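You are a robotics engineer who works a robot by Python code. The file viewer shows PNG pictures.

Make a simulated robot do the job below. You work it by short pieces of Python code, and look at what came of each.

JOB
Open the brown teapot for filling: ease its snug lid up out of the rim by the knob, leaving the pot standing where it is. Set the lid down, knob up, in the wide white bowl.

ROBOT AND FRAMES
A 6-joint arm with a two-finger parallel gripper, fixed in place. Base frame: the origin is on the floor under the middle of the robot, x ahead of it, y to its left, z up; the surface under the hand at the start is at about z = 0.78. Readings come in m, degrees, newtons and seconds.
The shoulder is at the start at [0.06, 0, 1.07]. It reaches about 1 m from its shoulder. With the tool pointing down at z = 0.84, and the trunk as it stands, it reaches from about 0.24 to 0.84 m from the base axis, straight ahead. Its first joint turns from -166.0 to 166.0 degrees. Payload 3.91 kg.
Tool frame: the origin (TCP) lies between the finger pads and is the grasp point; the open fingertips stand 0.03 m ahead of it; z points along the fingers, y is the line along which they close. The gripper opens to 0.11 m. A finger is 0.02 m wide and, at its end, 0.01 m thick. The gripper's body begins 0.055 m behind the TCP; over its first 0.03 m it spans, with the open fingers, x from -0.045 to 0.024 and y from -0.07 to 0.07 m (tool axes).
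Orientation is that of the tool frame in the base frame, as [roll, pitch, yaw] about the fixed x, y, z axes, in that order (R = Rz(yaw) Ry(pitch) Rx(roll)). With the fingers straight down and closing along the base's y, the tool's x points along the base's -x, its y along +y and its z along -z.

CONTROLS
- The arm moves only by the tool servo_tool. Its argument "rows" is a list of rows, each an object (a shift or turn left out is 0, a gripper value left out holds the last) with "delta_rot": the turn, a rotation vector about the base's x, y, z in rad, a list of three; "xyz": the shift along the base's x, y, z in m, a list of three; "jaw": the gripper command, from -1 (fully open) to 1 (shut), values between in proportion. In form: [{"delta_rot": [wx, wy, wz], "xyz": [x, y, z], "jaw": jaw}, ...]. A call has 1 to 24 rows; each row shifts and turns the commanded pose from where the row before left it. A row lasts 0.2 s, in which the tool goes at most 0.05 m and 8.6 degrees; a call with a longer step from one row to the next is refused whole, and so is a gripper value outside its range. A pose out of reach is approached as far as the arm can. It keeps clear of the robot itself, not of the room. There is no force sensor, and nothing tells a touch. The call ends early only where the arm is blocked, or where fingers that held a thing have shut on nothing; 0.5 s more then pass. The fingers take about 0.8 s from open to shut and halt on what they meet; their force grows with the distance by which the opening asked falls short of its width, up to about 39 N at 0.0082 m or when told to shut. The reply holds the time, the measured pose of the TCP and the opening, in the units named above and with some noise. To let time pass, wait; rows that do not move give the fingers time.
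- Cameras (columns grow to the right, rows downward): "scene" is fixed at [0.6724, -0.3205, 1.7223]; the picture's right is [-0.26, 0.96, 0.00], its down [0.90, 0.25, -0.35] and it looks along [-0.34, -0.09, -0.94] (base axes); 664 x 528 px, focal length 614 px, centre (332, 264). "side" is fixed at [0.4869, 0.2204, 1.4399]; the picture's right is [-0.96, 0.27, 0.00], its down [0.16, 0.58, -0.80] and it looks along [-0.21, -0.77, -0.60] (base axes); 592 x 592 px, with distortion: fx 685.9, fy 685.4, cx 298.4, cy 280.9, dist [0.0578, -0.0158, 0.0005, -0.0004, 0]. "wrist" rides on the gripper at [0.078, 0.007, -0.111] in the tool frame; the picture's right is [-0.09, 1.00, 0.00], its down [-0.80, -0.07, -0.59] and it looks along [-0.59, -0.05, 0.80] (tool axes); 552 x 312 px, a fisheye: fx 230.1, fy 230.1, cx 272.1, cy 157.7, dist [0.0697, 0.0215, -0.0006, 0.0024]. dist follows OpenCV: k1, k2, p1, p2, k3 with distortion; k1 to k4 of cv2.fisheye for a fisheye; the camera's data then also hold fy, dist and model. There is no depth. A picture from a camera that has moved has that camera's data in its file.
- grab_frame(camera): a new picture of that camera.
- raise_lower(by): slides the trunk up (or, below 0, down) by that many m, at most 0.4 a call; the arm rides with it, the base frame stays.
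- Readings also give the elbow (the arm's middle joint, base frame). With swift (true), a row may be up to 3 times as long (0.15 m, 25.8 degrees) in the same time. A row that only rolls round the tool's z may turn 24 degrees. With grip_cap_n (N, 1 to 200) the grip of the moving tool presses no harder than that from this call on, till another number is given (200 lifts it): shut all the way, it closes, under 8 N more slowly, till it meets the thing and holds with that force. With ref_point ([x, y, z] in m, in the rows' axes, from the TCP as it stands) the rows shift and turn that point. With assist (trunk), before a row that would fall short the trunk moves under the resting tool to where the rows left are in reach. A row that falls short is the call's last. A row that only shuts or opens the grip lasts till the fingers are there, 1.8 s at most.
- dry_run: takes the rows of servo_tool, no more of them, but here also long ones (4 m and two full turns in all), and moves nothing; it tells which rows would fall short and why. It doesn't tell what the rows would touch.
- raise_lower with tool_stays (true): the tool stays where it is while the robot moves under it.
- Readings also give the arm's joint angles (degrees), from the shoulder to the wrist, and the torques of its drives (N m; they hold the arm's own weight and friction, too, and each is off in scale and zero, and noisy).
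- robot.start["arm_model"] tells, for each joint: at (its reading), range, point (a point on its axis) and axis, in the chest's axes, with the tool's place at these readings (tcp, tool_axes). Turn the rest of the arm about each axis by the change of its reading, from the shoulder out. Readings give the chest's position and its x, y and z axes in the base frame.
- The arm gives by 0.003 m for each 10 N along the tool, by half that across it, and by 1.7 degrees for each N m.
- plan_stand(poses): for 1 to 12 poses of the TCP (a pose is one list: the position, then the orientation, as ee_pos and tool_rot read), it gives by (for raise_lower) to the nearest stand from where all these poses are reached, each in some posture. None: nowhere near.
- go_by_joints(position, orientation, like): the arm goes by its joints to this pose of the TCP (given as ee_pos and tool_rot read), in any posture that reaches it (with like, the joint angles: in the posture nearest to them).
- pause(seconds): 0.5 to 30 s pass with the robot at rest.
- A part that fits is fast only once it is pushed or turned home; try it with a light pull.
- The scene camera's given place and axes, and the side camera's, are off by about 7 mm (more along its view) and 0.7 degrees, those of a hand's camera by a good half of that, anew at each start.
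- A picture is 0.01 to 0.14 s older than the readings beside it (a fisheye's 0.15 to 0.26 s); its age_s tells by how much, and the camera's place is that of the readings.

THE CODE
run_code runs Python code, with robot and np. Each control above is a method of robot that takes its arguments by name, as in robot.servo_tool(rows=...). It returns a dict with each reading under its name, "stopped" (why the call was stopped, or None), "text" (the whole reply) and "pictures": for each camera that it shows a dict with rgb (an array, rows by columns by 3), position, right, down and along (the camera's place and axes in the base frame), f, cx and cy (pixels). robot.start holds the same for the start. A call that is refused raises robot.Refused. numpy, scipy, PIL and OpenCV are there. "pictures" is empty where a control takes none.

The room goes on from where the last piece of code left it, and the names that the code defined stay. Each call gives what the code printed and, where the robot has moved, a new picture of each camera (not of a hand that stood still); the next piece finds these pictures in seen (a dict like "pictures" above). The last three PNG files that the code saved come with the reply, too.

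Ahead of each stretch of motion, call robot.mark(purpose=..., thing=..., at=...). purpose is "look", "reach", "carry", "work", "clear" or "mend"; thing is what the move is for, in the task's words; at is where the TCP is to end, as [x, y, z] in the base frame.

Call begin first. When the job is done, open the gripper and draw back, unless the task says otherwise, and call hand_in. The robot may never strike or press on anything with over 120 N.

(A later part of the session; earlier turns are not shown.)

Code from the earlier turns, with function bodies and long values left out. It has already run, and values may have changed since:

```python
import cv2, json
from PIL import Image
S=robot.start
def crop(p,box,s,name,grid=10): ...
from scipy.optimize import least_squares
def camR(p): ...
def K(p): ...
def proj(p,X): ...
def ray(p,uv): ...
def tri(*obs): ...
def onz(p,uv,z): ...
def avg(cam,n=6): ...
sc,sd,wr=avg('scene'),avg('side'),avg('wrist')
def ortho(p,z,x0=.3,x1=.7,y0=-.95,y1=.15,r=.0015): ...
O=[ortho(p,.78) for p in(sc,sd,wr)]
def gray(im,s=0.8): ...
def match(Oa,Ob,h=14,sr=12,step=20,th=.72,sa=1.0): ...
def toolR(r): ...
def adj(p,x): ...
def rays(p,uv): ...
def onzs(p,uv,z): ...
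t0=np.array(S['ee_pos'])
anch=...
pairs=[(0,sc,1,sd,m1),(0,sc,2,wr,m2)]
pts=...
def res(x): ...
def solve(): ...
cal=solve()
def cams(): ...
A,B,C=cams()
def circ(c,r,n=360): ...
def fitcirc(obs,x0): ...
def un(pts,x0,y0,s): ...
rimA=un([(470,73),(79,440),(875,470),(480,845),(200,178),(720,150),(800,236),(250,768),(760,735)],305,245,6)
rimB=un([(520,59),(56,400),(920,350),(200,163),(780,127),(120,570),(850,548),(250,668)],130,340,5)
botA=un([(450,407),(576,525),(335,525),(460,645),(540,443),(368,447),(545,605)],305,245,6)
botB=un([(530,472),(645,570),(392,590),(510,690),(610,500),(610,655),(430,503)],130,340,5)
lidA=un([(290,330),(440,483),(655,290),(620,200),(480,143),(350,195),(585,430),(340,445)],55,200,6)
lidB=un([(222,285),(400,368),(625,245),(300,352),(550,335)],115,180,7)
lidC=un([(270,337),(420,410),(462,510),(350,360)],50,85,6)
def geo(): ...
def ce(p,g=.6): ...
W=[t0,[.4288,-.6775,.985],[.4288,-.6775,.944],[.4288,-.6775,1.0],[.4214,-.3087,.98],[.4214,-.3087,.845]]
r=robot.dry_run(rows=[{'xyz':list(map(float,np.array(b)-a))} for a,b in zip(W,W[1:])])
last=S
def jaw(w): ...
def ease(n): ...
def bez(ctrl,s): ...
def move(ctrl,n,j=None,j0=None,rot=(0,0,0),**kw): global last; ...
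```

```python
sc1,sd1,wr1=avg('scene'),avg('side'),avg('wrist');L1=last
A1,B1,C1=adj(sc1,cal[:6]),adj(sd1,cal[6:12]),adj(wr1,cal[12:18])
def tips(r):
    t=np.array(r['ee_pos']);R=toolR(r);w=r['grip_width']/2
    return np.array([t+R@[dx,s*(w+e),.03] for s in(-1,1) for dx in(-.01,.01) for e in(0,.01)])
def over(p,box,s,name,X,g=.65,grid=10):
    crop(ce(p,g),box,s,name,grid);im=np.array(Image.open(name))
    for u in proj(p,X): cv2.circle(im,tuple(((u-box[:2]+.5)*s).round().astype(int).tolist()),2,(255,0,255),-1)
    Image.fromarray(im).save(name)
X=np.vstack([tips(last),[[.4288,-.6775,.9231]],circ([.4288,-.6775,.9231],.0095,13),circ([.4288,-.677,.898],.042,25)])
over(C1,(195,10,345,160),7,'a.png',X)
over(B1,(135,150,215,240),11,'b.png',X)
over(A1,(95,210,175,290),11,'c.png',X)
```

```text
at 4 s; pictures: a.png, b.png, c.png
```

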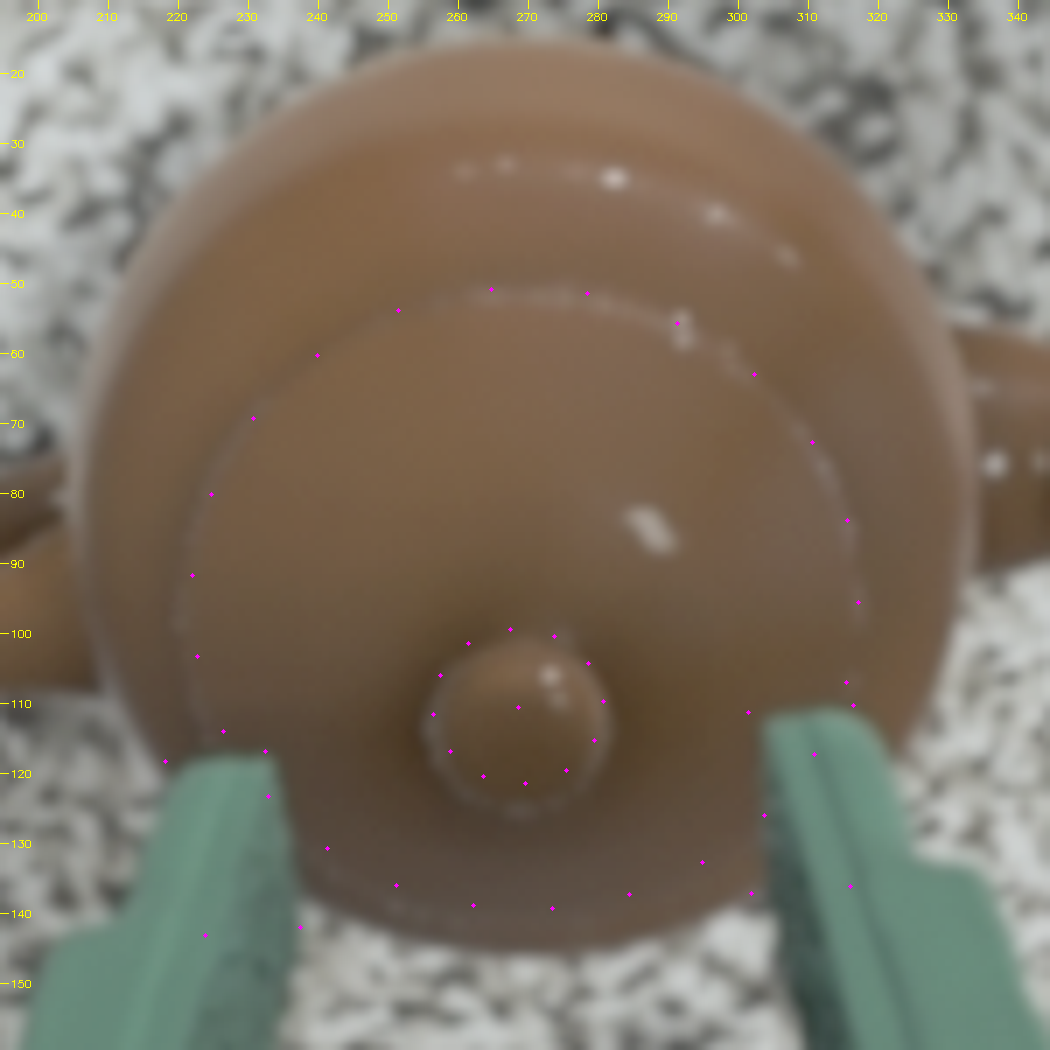

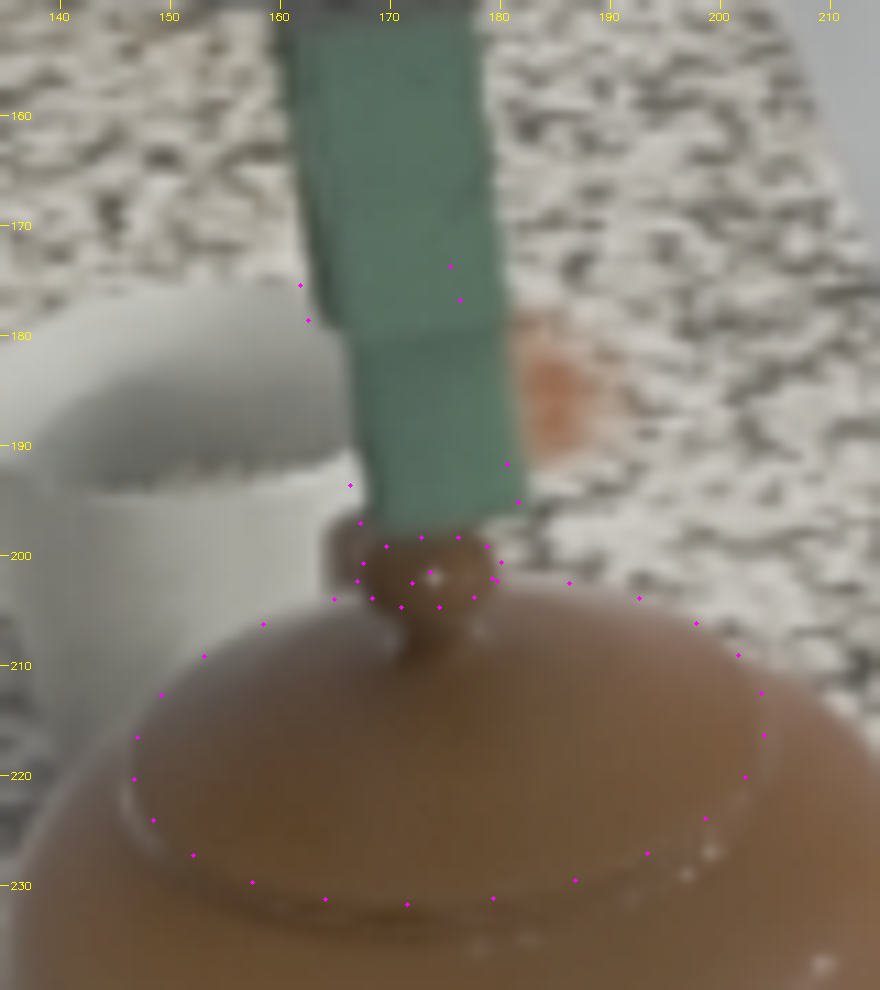

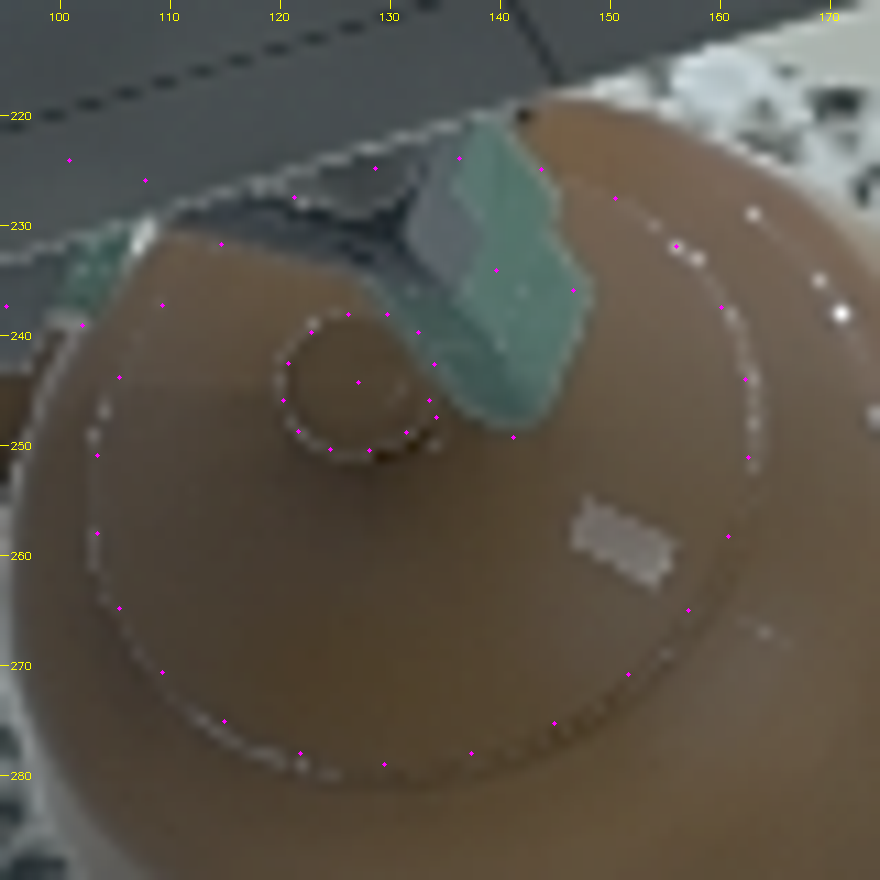

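```python
T=tips(L1)  # order: s(-,+), dx(-,+) tool, e
anch+= [(1,sd,T[5],(168.7,198)),(1,sd,T[7],(182.5,196)),(0,sc,T[5],(142.8,249)),(0,sc,T[7],(148.6,235.8)),(0,sc,T[4],(135.7,246.7)),
 (2,wr1,T[2],(233.6,117.5)),(2,wr1,T[6],(303.3,111.7)),(2,wr1,T[3],(219,119)),(2,wr1,T[7],(317.5,110.5))]
O3=ortho(wr1,.78);m3=match(O[0],O3,sa=1.3);print(len(m3))
pairs.append((0,sc,2,wr1,m3))
pts[0].append((2,wr1,(268.6,113.3)))
cal=solve();A,B,C=cams();geo()
C1=adj(wr1,cal[12:18])
print('lid',fitcirc([(A,lidA),(B,lidB),(C1,un([(530,292),(182,600),(860,580),(250,420),(770,385),(400,905),(400,315)],195,10,7))],[.42,-.68,.9,.04]))
```

```text
89
[[ 0.0063 -0.0034  0.0122  0.0078  0.0044  0.0033]
 [ 0.0025  0.0046  0.0101 -0.0042  0.0052  0.002 ]
 [ 0.0004 -0.0014  0.0025 -0.0004 -0.0063  0.0047]]
0.7794386842202042
[[ 0.4305 -0.6783  0.9237]
 [ 0.43   -0.5554  0.8937]
 [ 0.3409 -0.3211  0.8501]]
[0.0004 0.0005 0.0005 0.0009 0.0008 0.0013 0.0017 0.0008 0.0011 0.0016]
0.3975136800740857
[ 0.4  0.5  0.7  0.2 -0.2 -0.1 -0.2  0.2  2.   0.2  1.3  0.4  0.5  0.9
  1.   0.6  1.6 -0.2  1.8  0.9 -0.1  0.7 -0.4  1.5 -0.1 -0.7  0.6 -0.6
 -0.9 -0.5 -1.3 -0.6 -0.7  0.1 -0.3 -0.7 -1.2 -0.  -0.1 -0.9 -0.2  0.4]
rim (array([ 0.4214, -0.3089,  0.8652,  0.0943]), np.float64(0.0014044815845375425))
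bot (array([ 0.4214, -0.3086,  0.7889,  0.0308]), np.float64(0.0025114164582102395))
lid (array([ 0.4304, -0.6774,  0.8981,  0.0434]), np.float64(0.004508098211613985))
lid (array([ 0.4305, -0.678 ,  0.8986,  0.0431]), np.float64(0.0016645804777374595))
at 4 s; pictures: none, as the robot has not moved
```

```python
KN=np.array([.4305,-.6782,.9237])
robot.mark(purpose='reach',thing='knob of the teapot lid',at=[.4307,-.6783,.9455])
move([[.4307,-.6783,.9457]],6);
def look(n=3):
    global a_,b_,c_
    a_,b_,c_=adj(avg('scene',n),cal[:6]),adj(avg('side',n),cal[6:12]),adj(avg('wrist',n),cal[12:18])
look()
X=np.vstack([tips(last),[KN],circ(KN,.01,13),circ([.4305,-.678,.8986],.043,25)])
over(c_,(185,20,355,190),6,'a.png',X)
over(b_,(135,160,215,250),11,'b.png',X)
```

```text
time_s: 5.2
ee_pos: [0.4307, -0.6767, 0.9429]
tool_rot: [179.9, -0.2, -179.9]
grip_width: 0.0459
joint angles: [56.3, 77.2, 0.0, 15.0, -0.3, 87.8, -56.4]
joint torques: [-0.11, -31.27, -0.94, -9.23, -0.86, -0.13, 0.02]
elbow: [0.2858, -0.3418, 1.214]
joints allow a turn about the tool's z of: [220.0, -110.0]
trunk travel left (down, up): [-0.485, 0.055]
chest position: [0.0003, -0.0012, 1.0692]
chest axes: [[1.0, 0.0, -0.001], [0.0, 1.0, 0.0025], [0.001, -0.0025, 1.0]]
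at 5 s; pictures: scene, wrist, side, a.png, b.png
```

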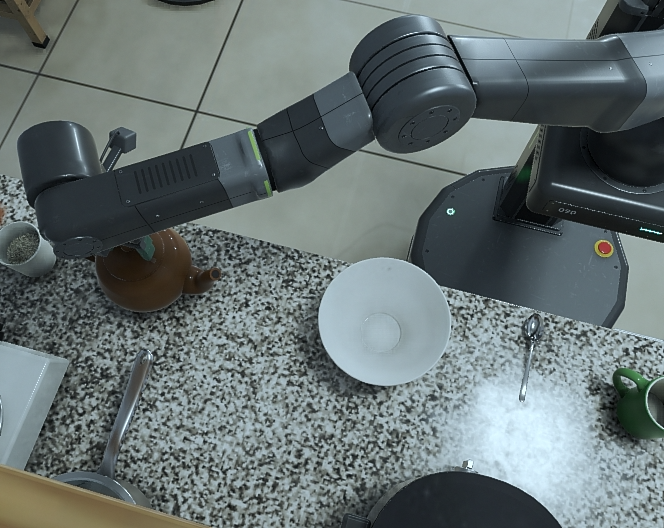

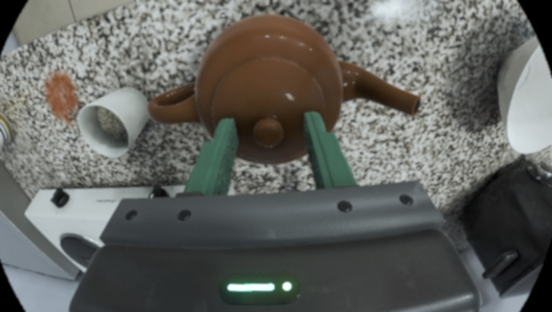

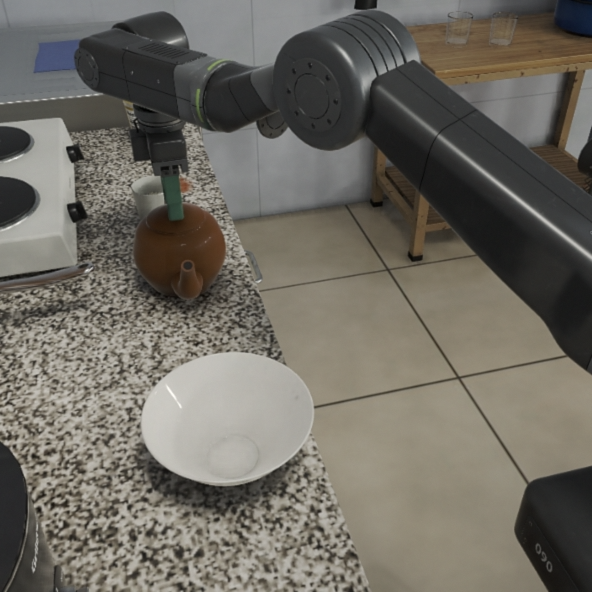

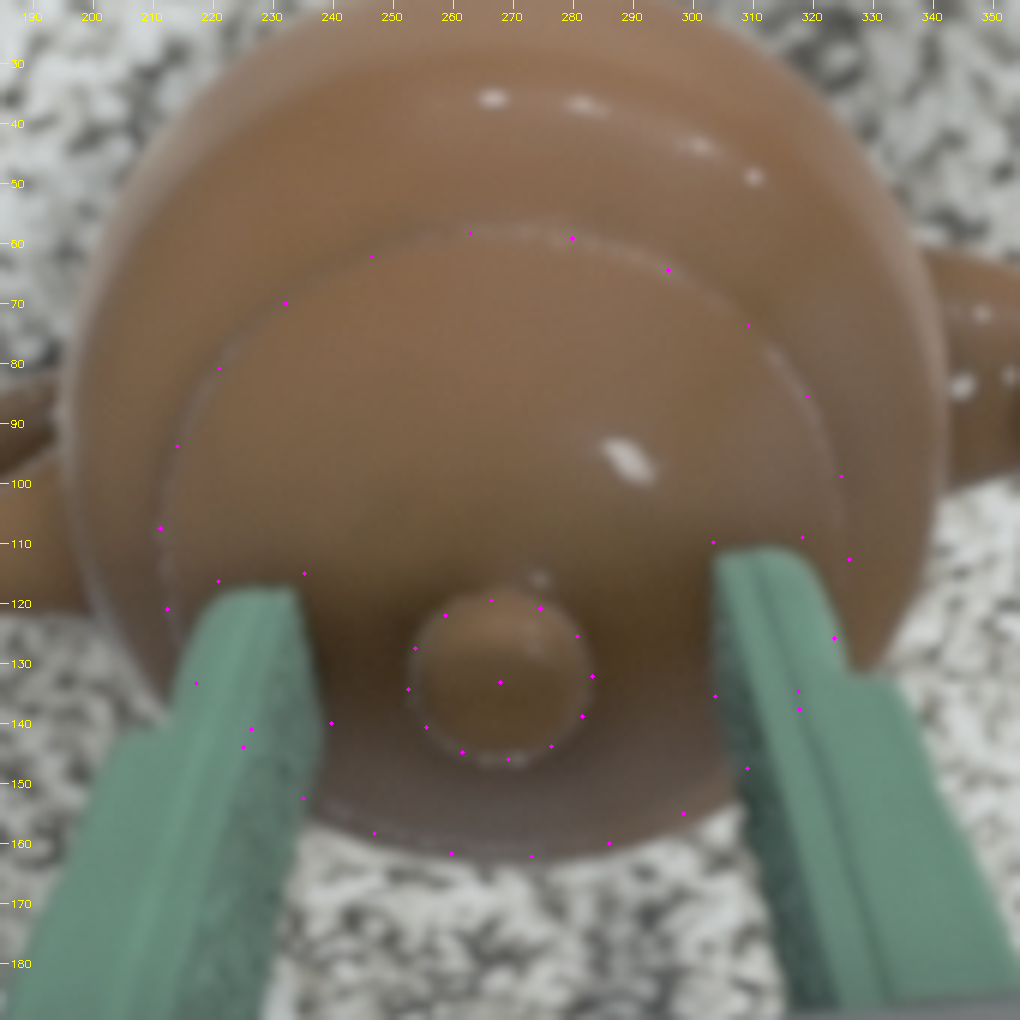

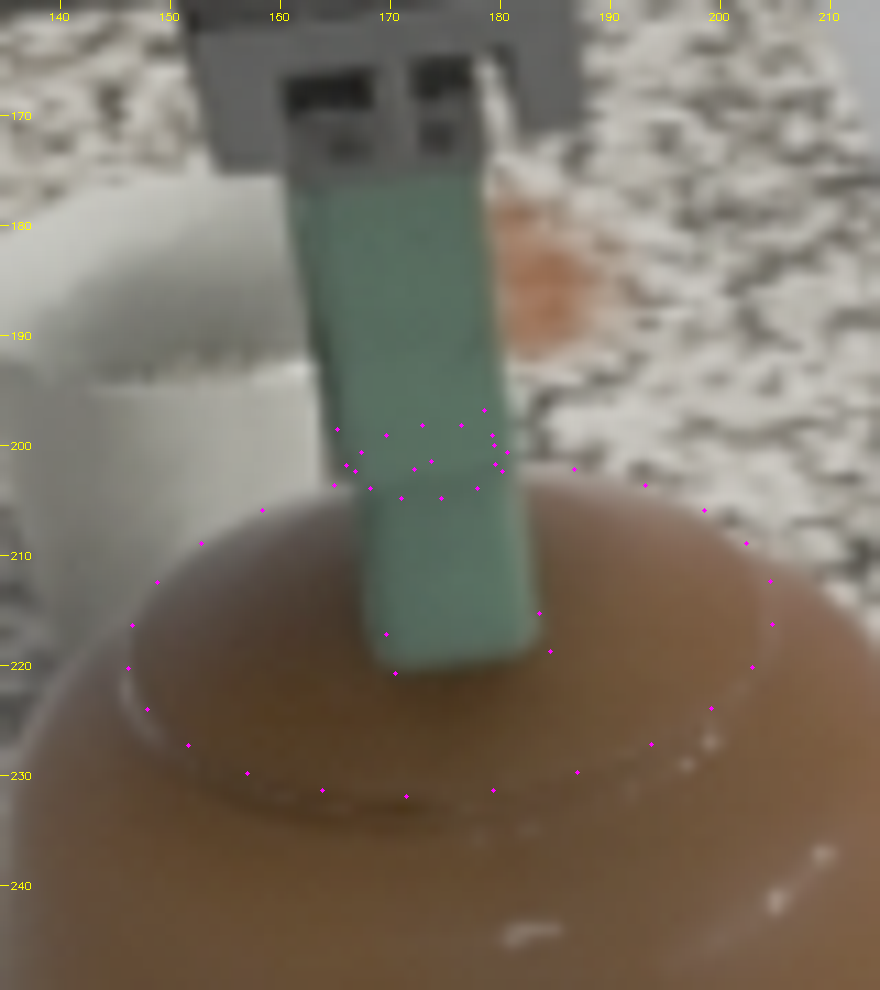

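```python
def still(n=8):
    rs=[robot.grab_frame(camera='wrist') for _ in range(n)]
    print(rs[0]['text'])
    ps=np.array([r['pictures']['wrist']['position'] for r in rs]);print(ps.mean(0),ps.std(0))
    if 'ee_pos' in rs[0]:
        for k in('ee_pos','joint torques'):
            v=np.array([r[k] for r in rs]);print(k,v.mean(0),v.std(0))
still()
print(wr1['position'],L1['ee_pos'],wr['position'],t0)
base_imgs=(a_,b_,c_)
```

```text
taken
[ 0.3553 -0.6701  1.0561] [0. 0. 0.]
[ 0.3534 -0.6696  1.0912] [0.4289, -0.6775, 0.9802] [ 0.2571 -0.3907  1.1524] [ 0.3337 -0.3971  1.0415]
at 5 s; pictures: none, as the robot has not moved
```

```python
robot.mark(purpose='reach',thing='knob of the teapot lid',at=[.4307,-.678,.945])
last=robot.servo_tool(rows=[{'jaw':1}],grip_cap_n=28);print(last['text']);LG=last
look();print(c_['position']);G=(a_,b_,c_)
over(c_,(185,20,355,190),6,'a.png',X[8:])
over(b_,(125,160,235,310),7,'b.png',X[8:])
```

```text
time_s: 6.7
ee_pos: [0.4307, -0.6762, 0.9439]
tool_rot: [179.9, 0.0, -179.9]
grip_width: 0.0186
joint angles: [56.4, 77.1, 0.0, 15.0, 0.0, 87.8, -56.5]
joint torques: [0.12, -30.61, -0.96, -9.59, -0.76, -0.13, -0.03]
elbow: [0.2841, -0.3448, 1.2139]
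joints allow a turn about the tool's z of: [220.0, -110.0]
trunk travel left (down, up): [-0.485, 0.055]
chest position: [0.0003, -0.0013, 1.0692]
chest axes: [[1.0, 0.0, -0.001], [0.0, 1.0, 0.0025], [0.001, -0.0025, 1.0]]
[ 0.3542 -0.6702  1.053 ]
at 7 s; pictures: scene, wrist, side, a.png, b.png
```

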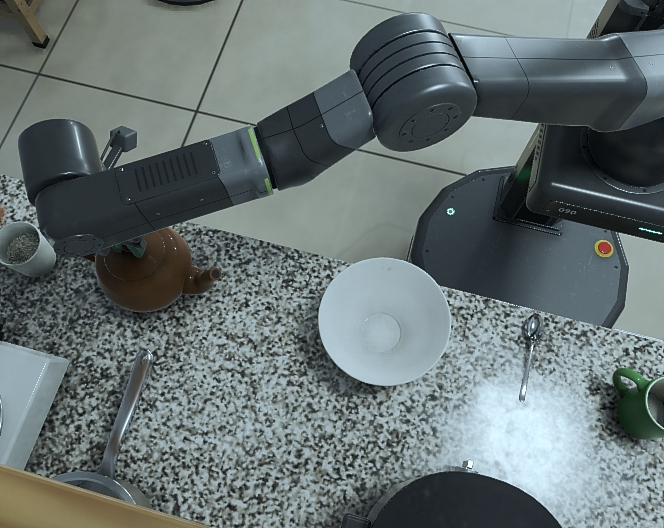

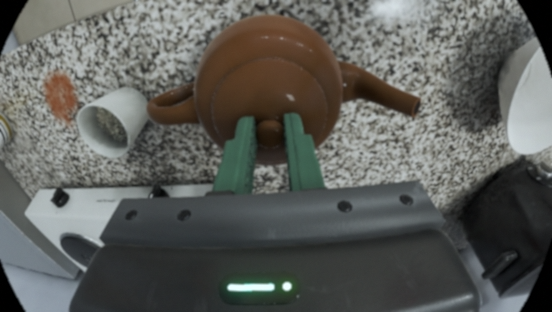

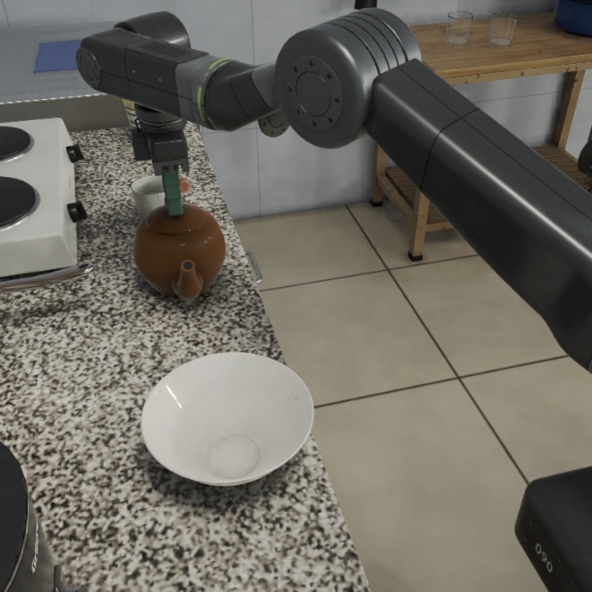

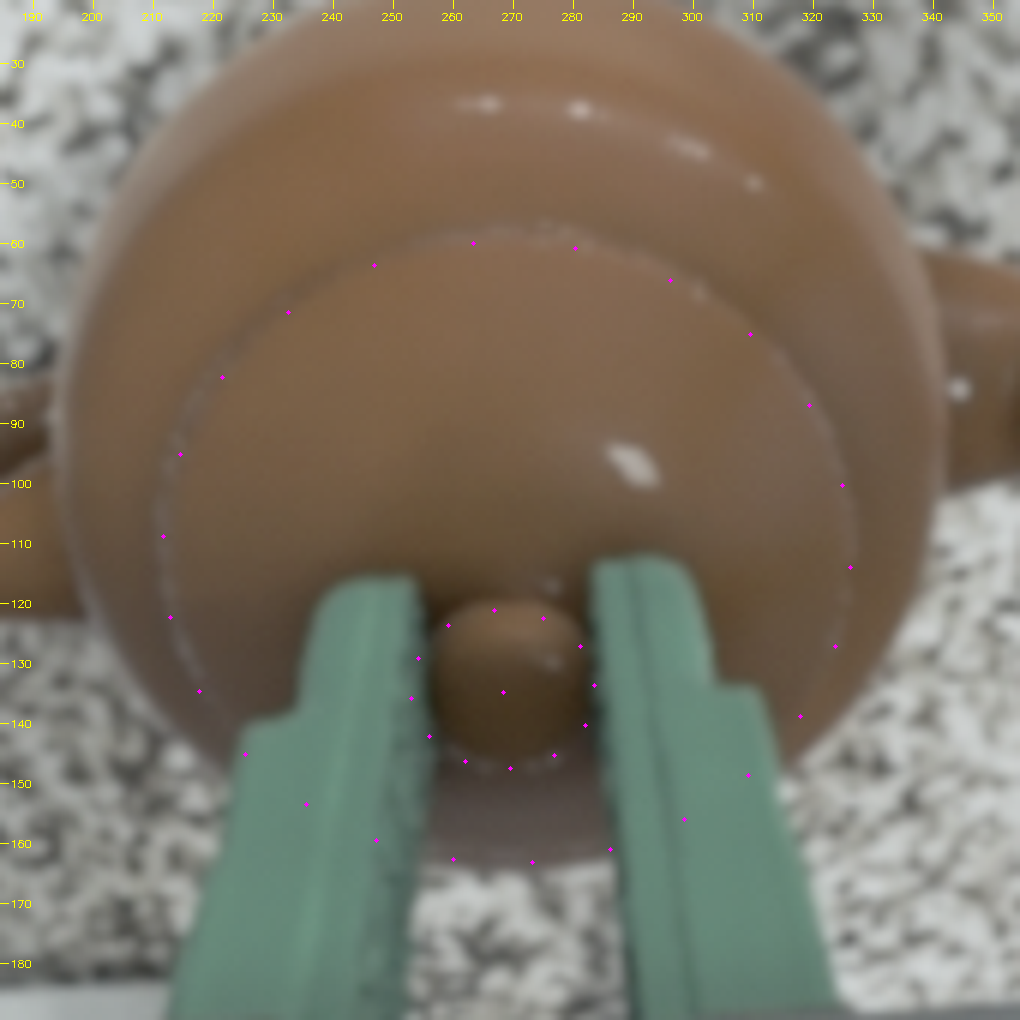

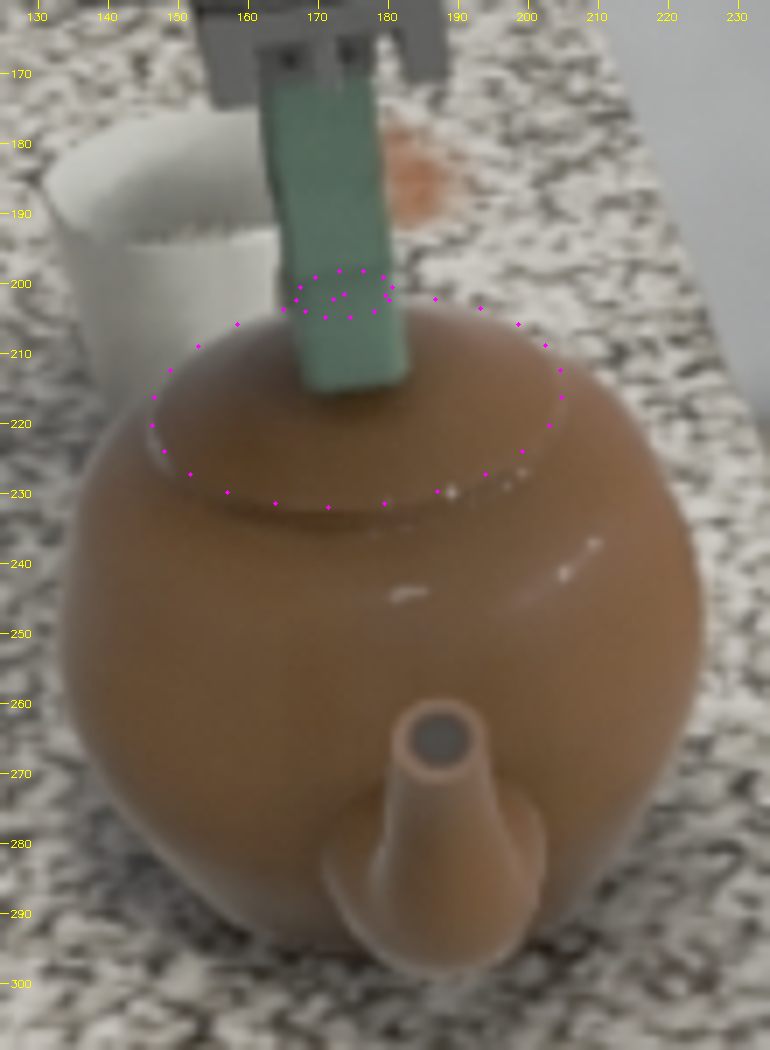

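```python
robot.mark(purpose='work',thing='teapot lid, eased up out of the rim',at=[.4307,-.678,.955])
last=robot.servo_tool(rows=[{'xyz':[0,0,.001]} for _ in range(10)]);print(last['text'])
look();print(c_['position'])
def shift(p,q,box):
    x0,y0,x1,y1=box
    g=lambda im:cv2.cvtColor(im['rgb'],cv2.COLOR_RGB2GRAY).astype(np.float32)
    r=cv2.matchTemplate(g(q)[y0-15:y1+15,x0-15:x1+15],g(p)[y0:y1,x0:x1],cv2.TM_CCOEFF_NORMED)
    a,b=np.unravel_index(r.argmax(),r.shape);return b-15,a-15,r.max()
def potshift(): print('spout shift px',shift(sd,b_,(180,258,196,274)),shift(sc,a_,(207,266,222,281)))
potshift()
over(c_,(185,5,355,175),6,'a.png',X[8:])
over(b_,(125,160,235,310),7,'b.png',X[8:])
```

```text
time_s: 8.8
ee_pos: [0.4309, -0.6775, 0.954]
tool_rot: [179.9, 0.0, -179.9]
grip_width: 0.0186
joint angles: [56.5, 76.8, 0.0, 14.2, 0.0, 89.0, -56.6]
joint torques: [0.08, -32.18, -1.08, -9.31, -0.96, 0.01, 0.05]
elbow: [0.2835, -0.3384, 1.2141]
joints allow a turn about the tool's z of: [220.0, -110.0]
trunk travel left (down, up): [-0.485, 0.055]
chest position: [0.0004, -0.0013, 1.0692]
chest axes: [[1.0, 0.0, -0.0011], [0.0, 1.0, 0.0026], [0.0011, -0.0026, 1.0]]
[ 0.3543 -0.6699  1.0634]
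spout shift px (np.int64(0), np.int64(0), np.float32(0.7938568)) (np.int64(0), np.int64(0), np.float32(0.98204786))
at 9 s; pictures: scene, wrist, side, a.png, b.png
```

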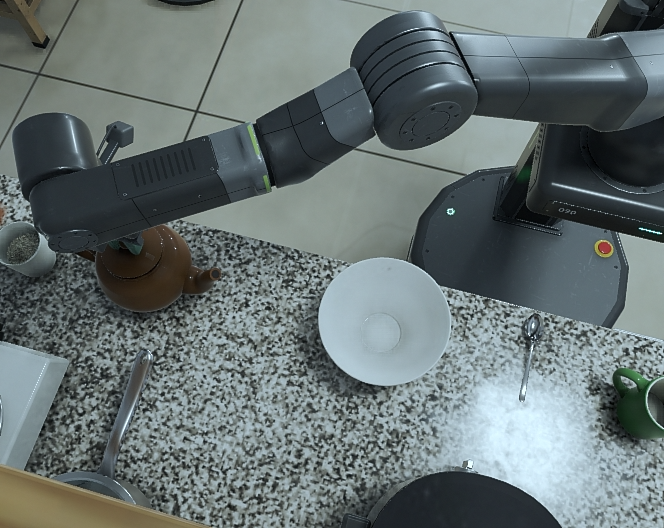

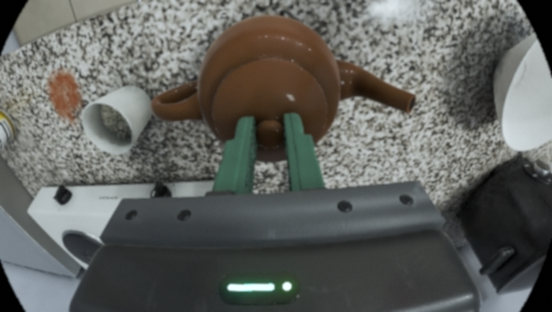

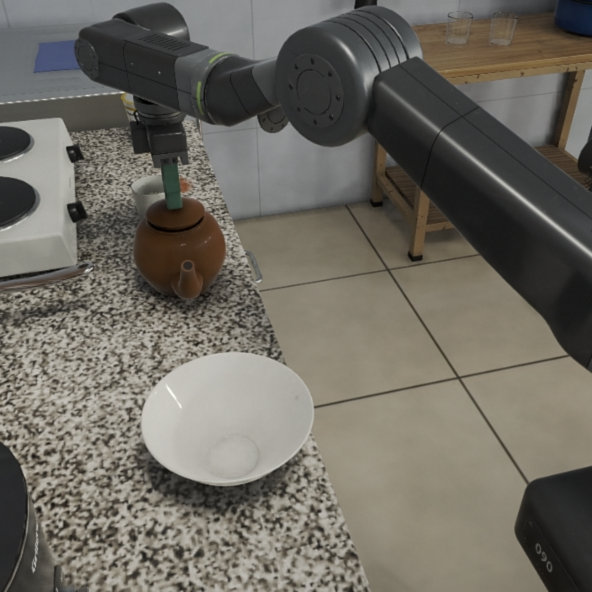

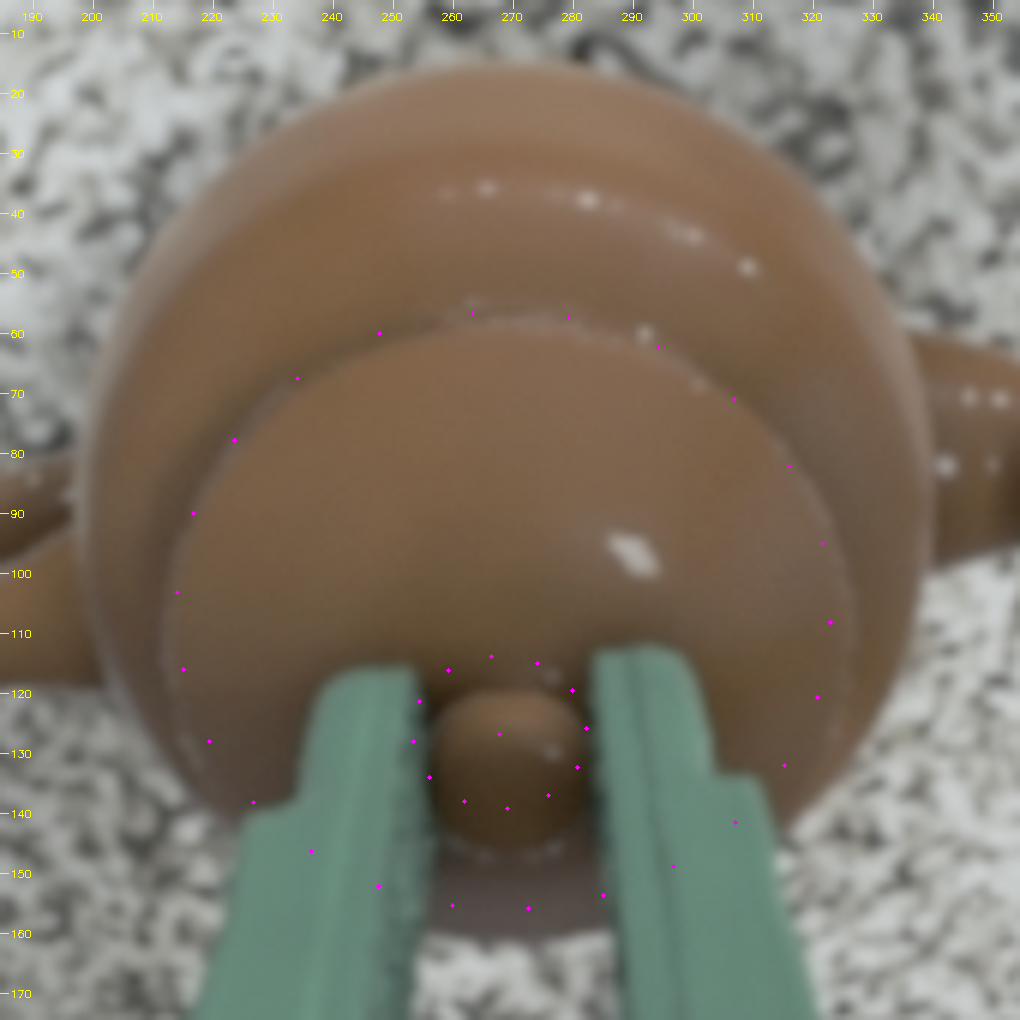

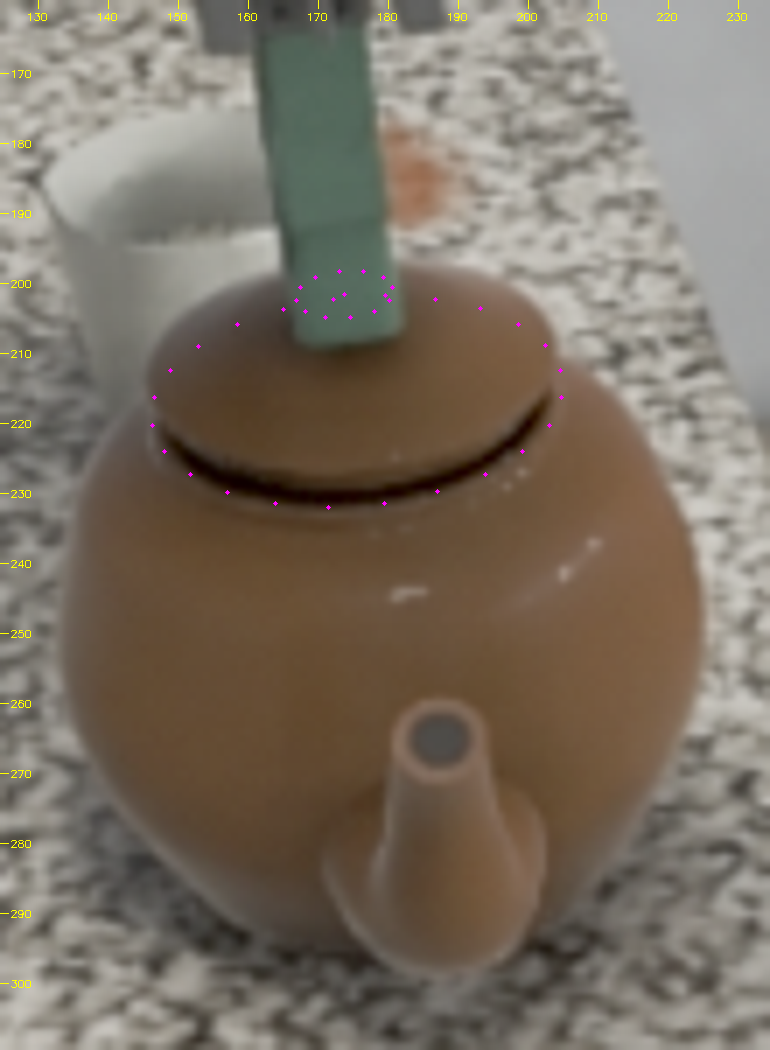

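```python
robot.mark(purpose='work',thing='teapot lid, eased up out of the rim',at=[.4307,-.678,.992])
last=robot.servo_tool(rows=[{'xyz':[0,0,d]} for d in(.0015,.002,.003,.004,.005,.007,.007,.005,.003)]);print(last['text'])
look();print(c_['position']);potshift()
crop(ce(c_),(185,5,355,175),6,'a.png')
crop(ce(b_),(125,150,235,310),7,'b.png')
crop(ce(a_),(70,200,230,320),6,'c.png')
```

```text
time_s: 10.9
ee_pos: [0.4306, -0.6766, 0.9917]
tool_rot: [179.9, 0.0, -179.9]
grip_width: 0.0186
joint angles: [56.5, 75.5, 0.0, 10.8, 0.0, 93.6, -56.5]
joint torques: [-0.19, -30.68, -1.0, -10.03, -0.93, 0.0, 0.04]
elbow: [0.2836, -0.3356, 1.2244]
joints allow a turn about the tool's z of: [220.0, -110.0]
trunk travel left (down, up): [-0.485, 0.055]
chest position: [0.0003, -0.0012, 1.0692]
chest axes: [[1.0, 0.0, -0.001], [0.0, 1.0, 0.0025], [0.001, -0.0025, 1.0]]
[ 0.3544 -0.6694  1.1002]
spout shift px (np.int64(0), np.int64(0), np.float32(0.7937398)) (np.int64(0), np.int64(0), np.float32(0.9849212))
at 11 s; pictures: scene, wrist, side, a.png, b.png, c.png
```

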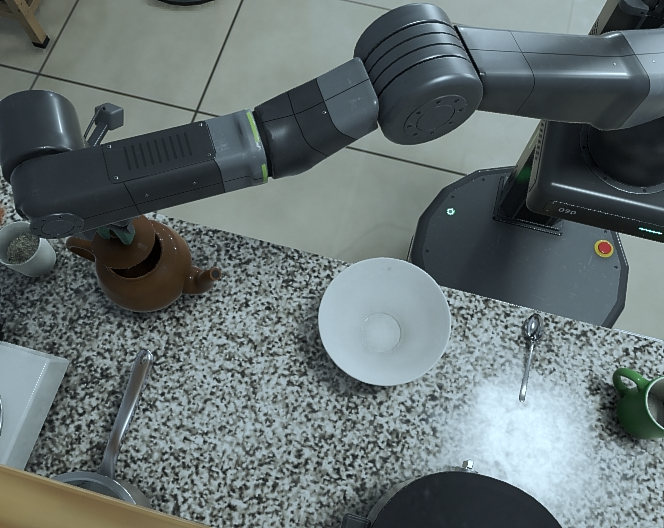

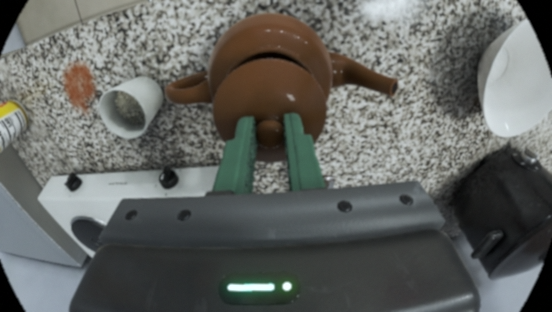

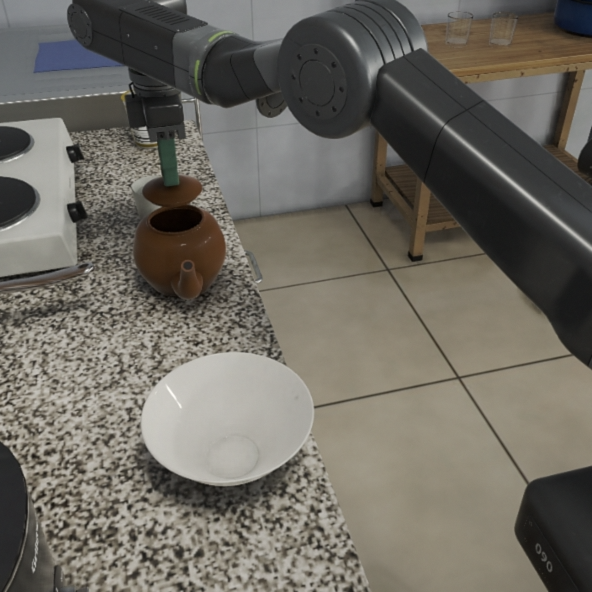

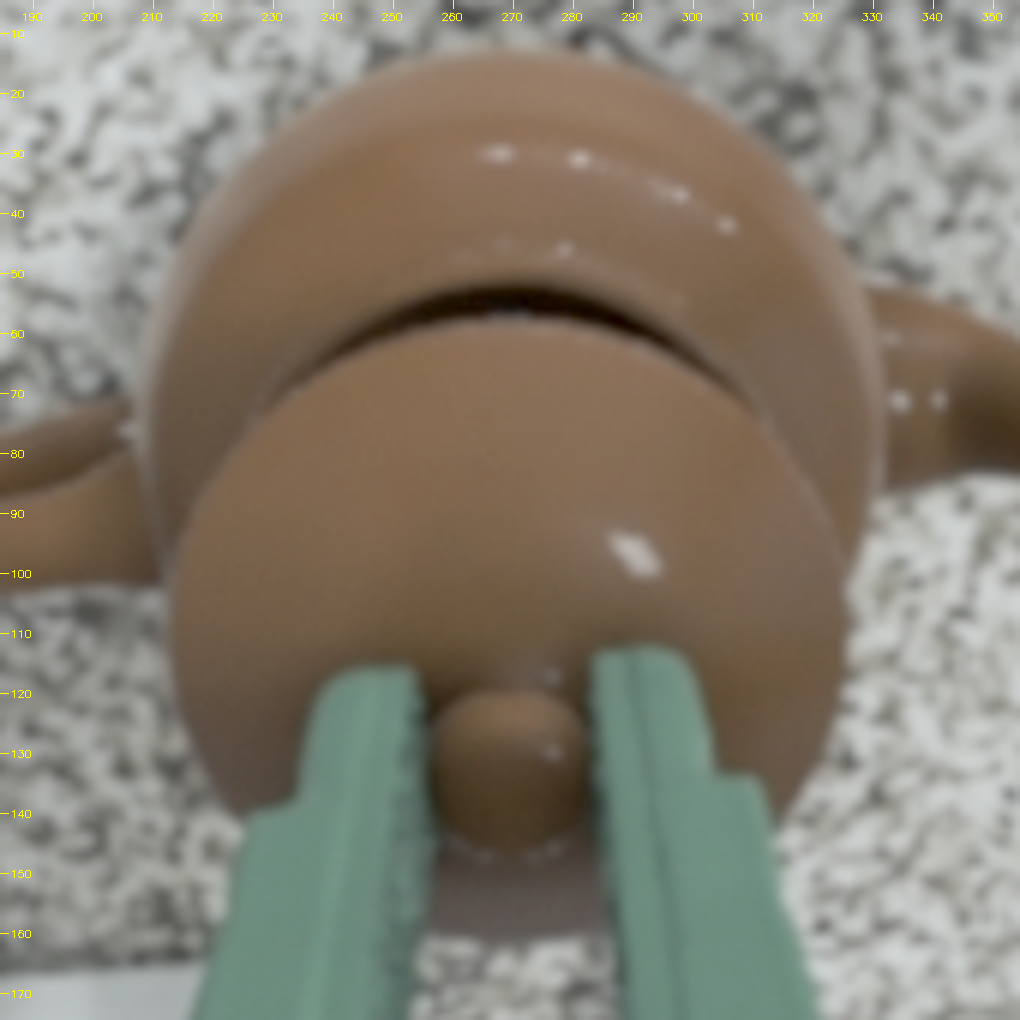

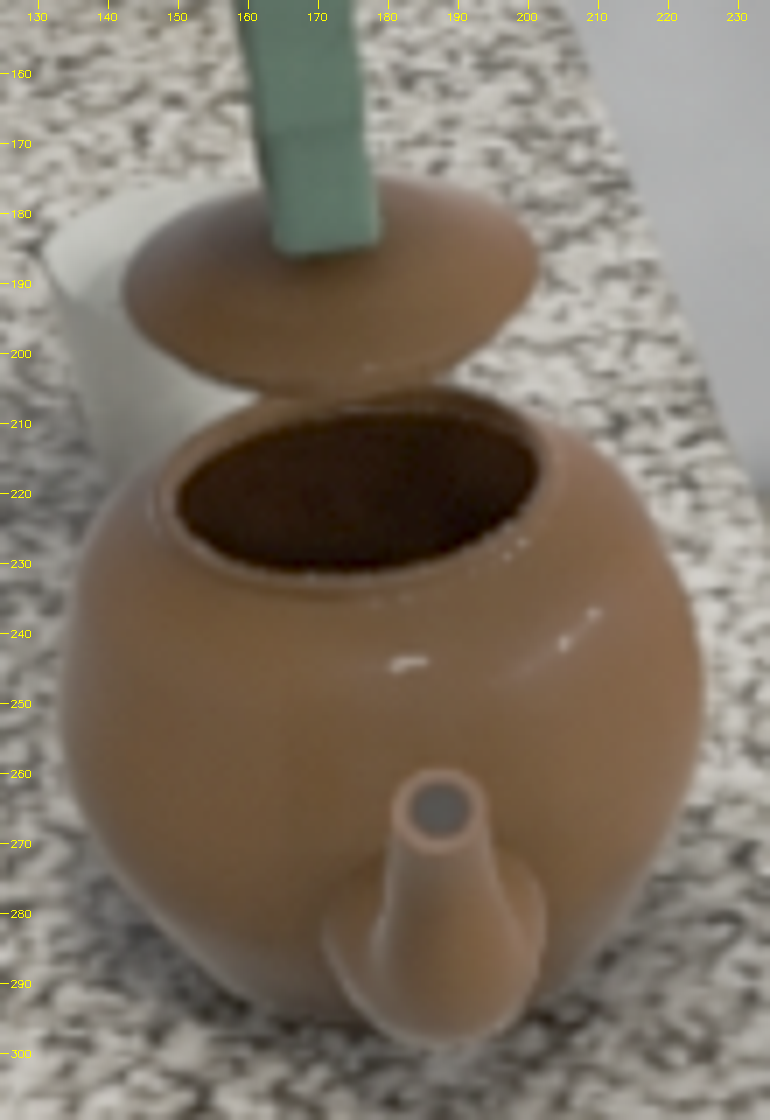

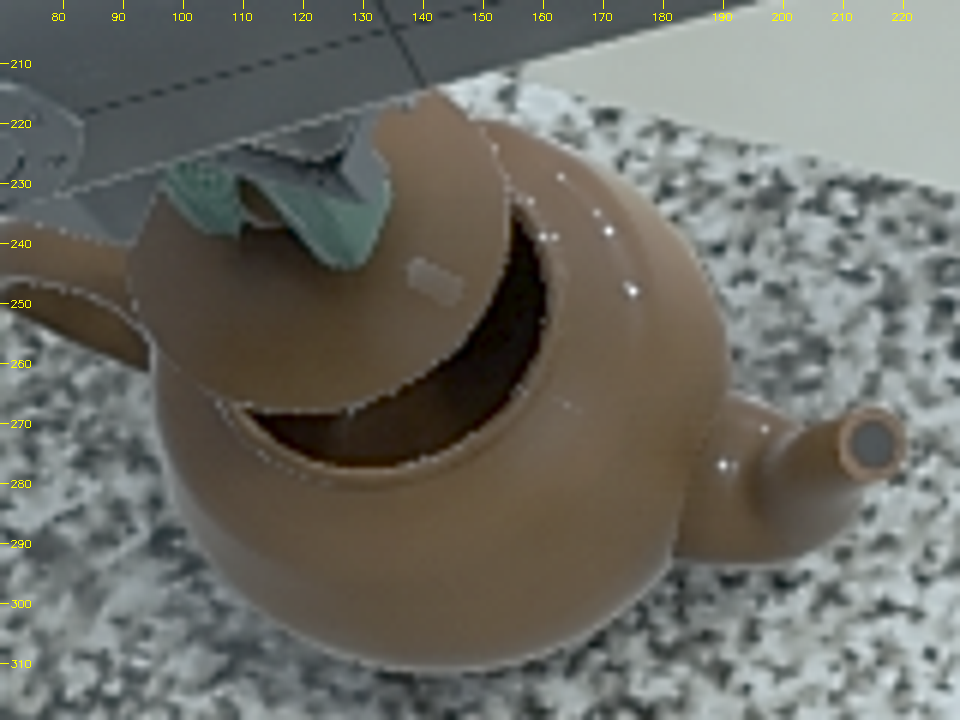

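```python
robot.mark(purpose='carry',thing='teapot lid to the wide white bowl',at=[.4214,-.3087,.848])
last['ee_pos']=[.4307,-.6772,.9912]
move([[.426,-.45,1.0],[.4214,-.3085,1.01],[.4214,-.3085,.885]],20);
look(5);print(c_['position']);potshift()
t=np.array(last['ee_pos'])
Xb=np.vstack([circ([.4214,-.3087,.8652],.0943,37),circ([.4214,-.3087,.7889],.0308,19)])
over(c_,(150,0,400,190),4,'a.png',Xb,g=1)
over(b_,(130,330,325,500),6,'b.png',Xb,g=1)
```

```text
time_s: 15.2
ee_pos: [0.4205, -0.3073, 0.8867]
tool_rot: [179.9, 0.0, -179.9]
grip_width: 0.0186
joint angles: [32.6, 46.5, 0.0, 94.0, 0.1, 39.4, -32.8]
joint torques: [0.68, -20.01, -0.87, -5.13, -0.53, 0.01, -0.03]
elbow: [0.293, -0.1512, 1.4008]
joints allow a turn about the tool's z of: [200.0, -140.0]
trunk travel left (down, up): [-0.485, 0.055]
chest position: [0.0014, -0.0008, 1.07]
chest axes: [[1.0, 0.0, -0.0011], [0.0, 1.0, 0.0011], [0.0011, -0.0011, 1.0]]
[ 0.3438 -0.3013  0.9952]
spout shift px (np.int64(12), np.int64(2), np.float32(0.31027973)) (np.int64(0), np.int64(0), np.float32(0.9815163))
at 15 s; pictures: scene, wrist, side, a.png, b.png
```

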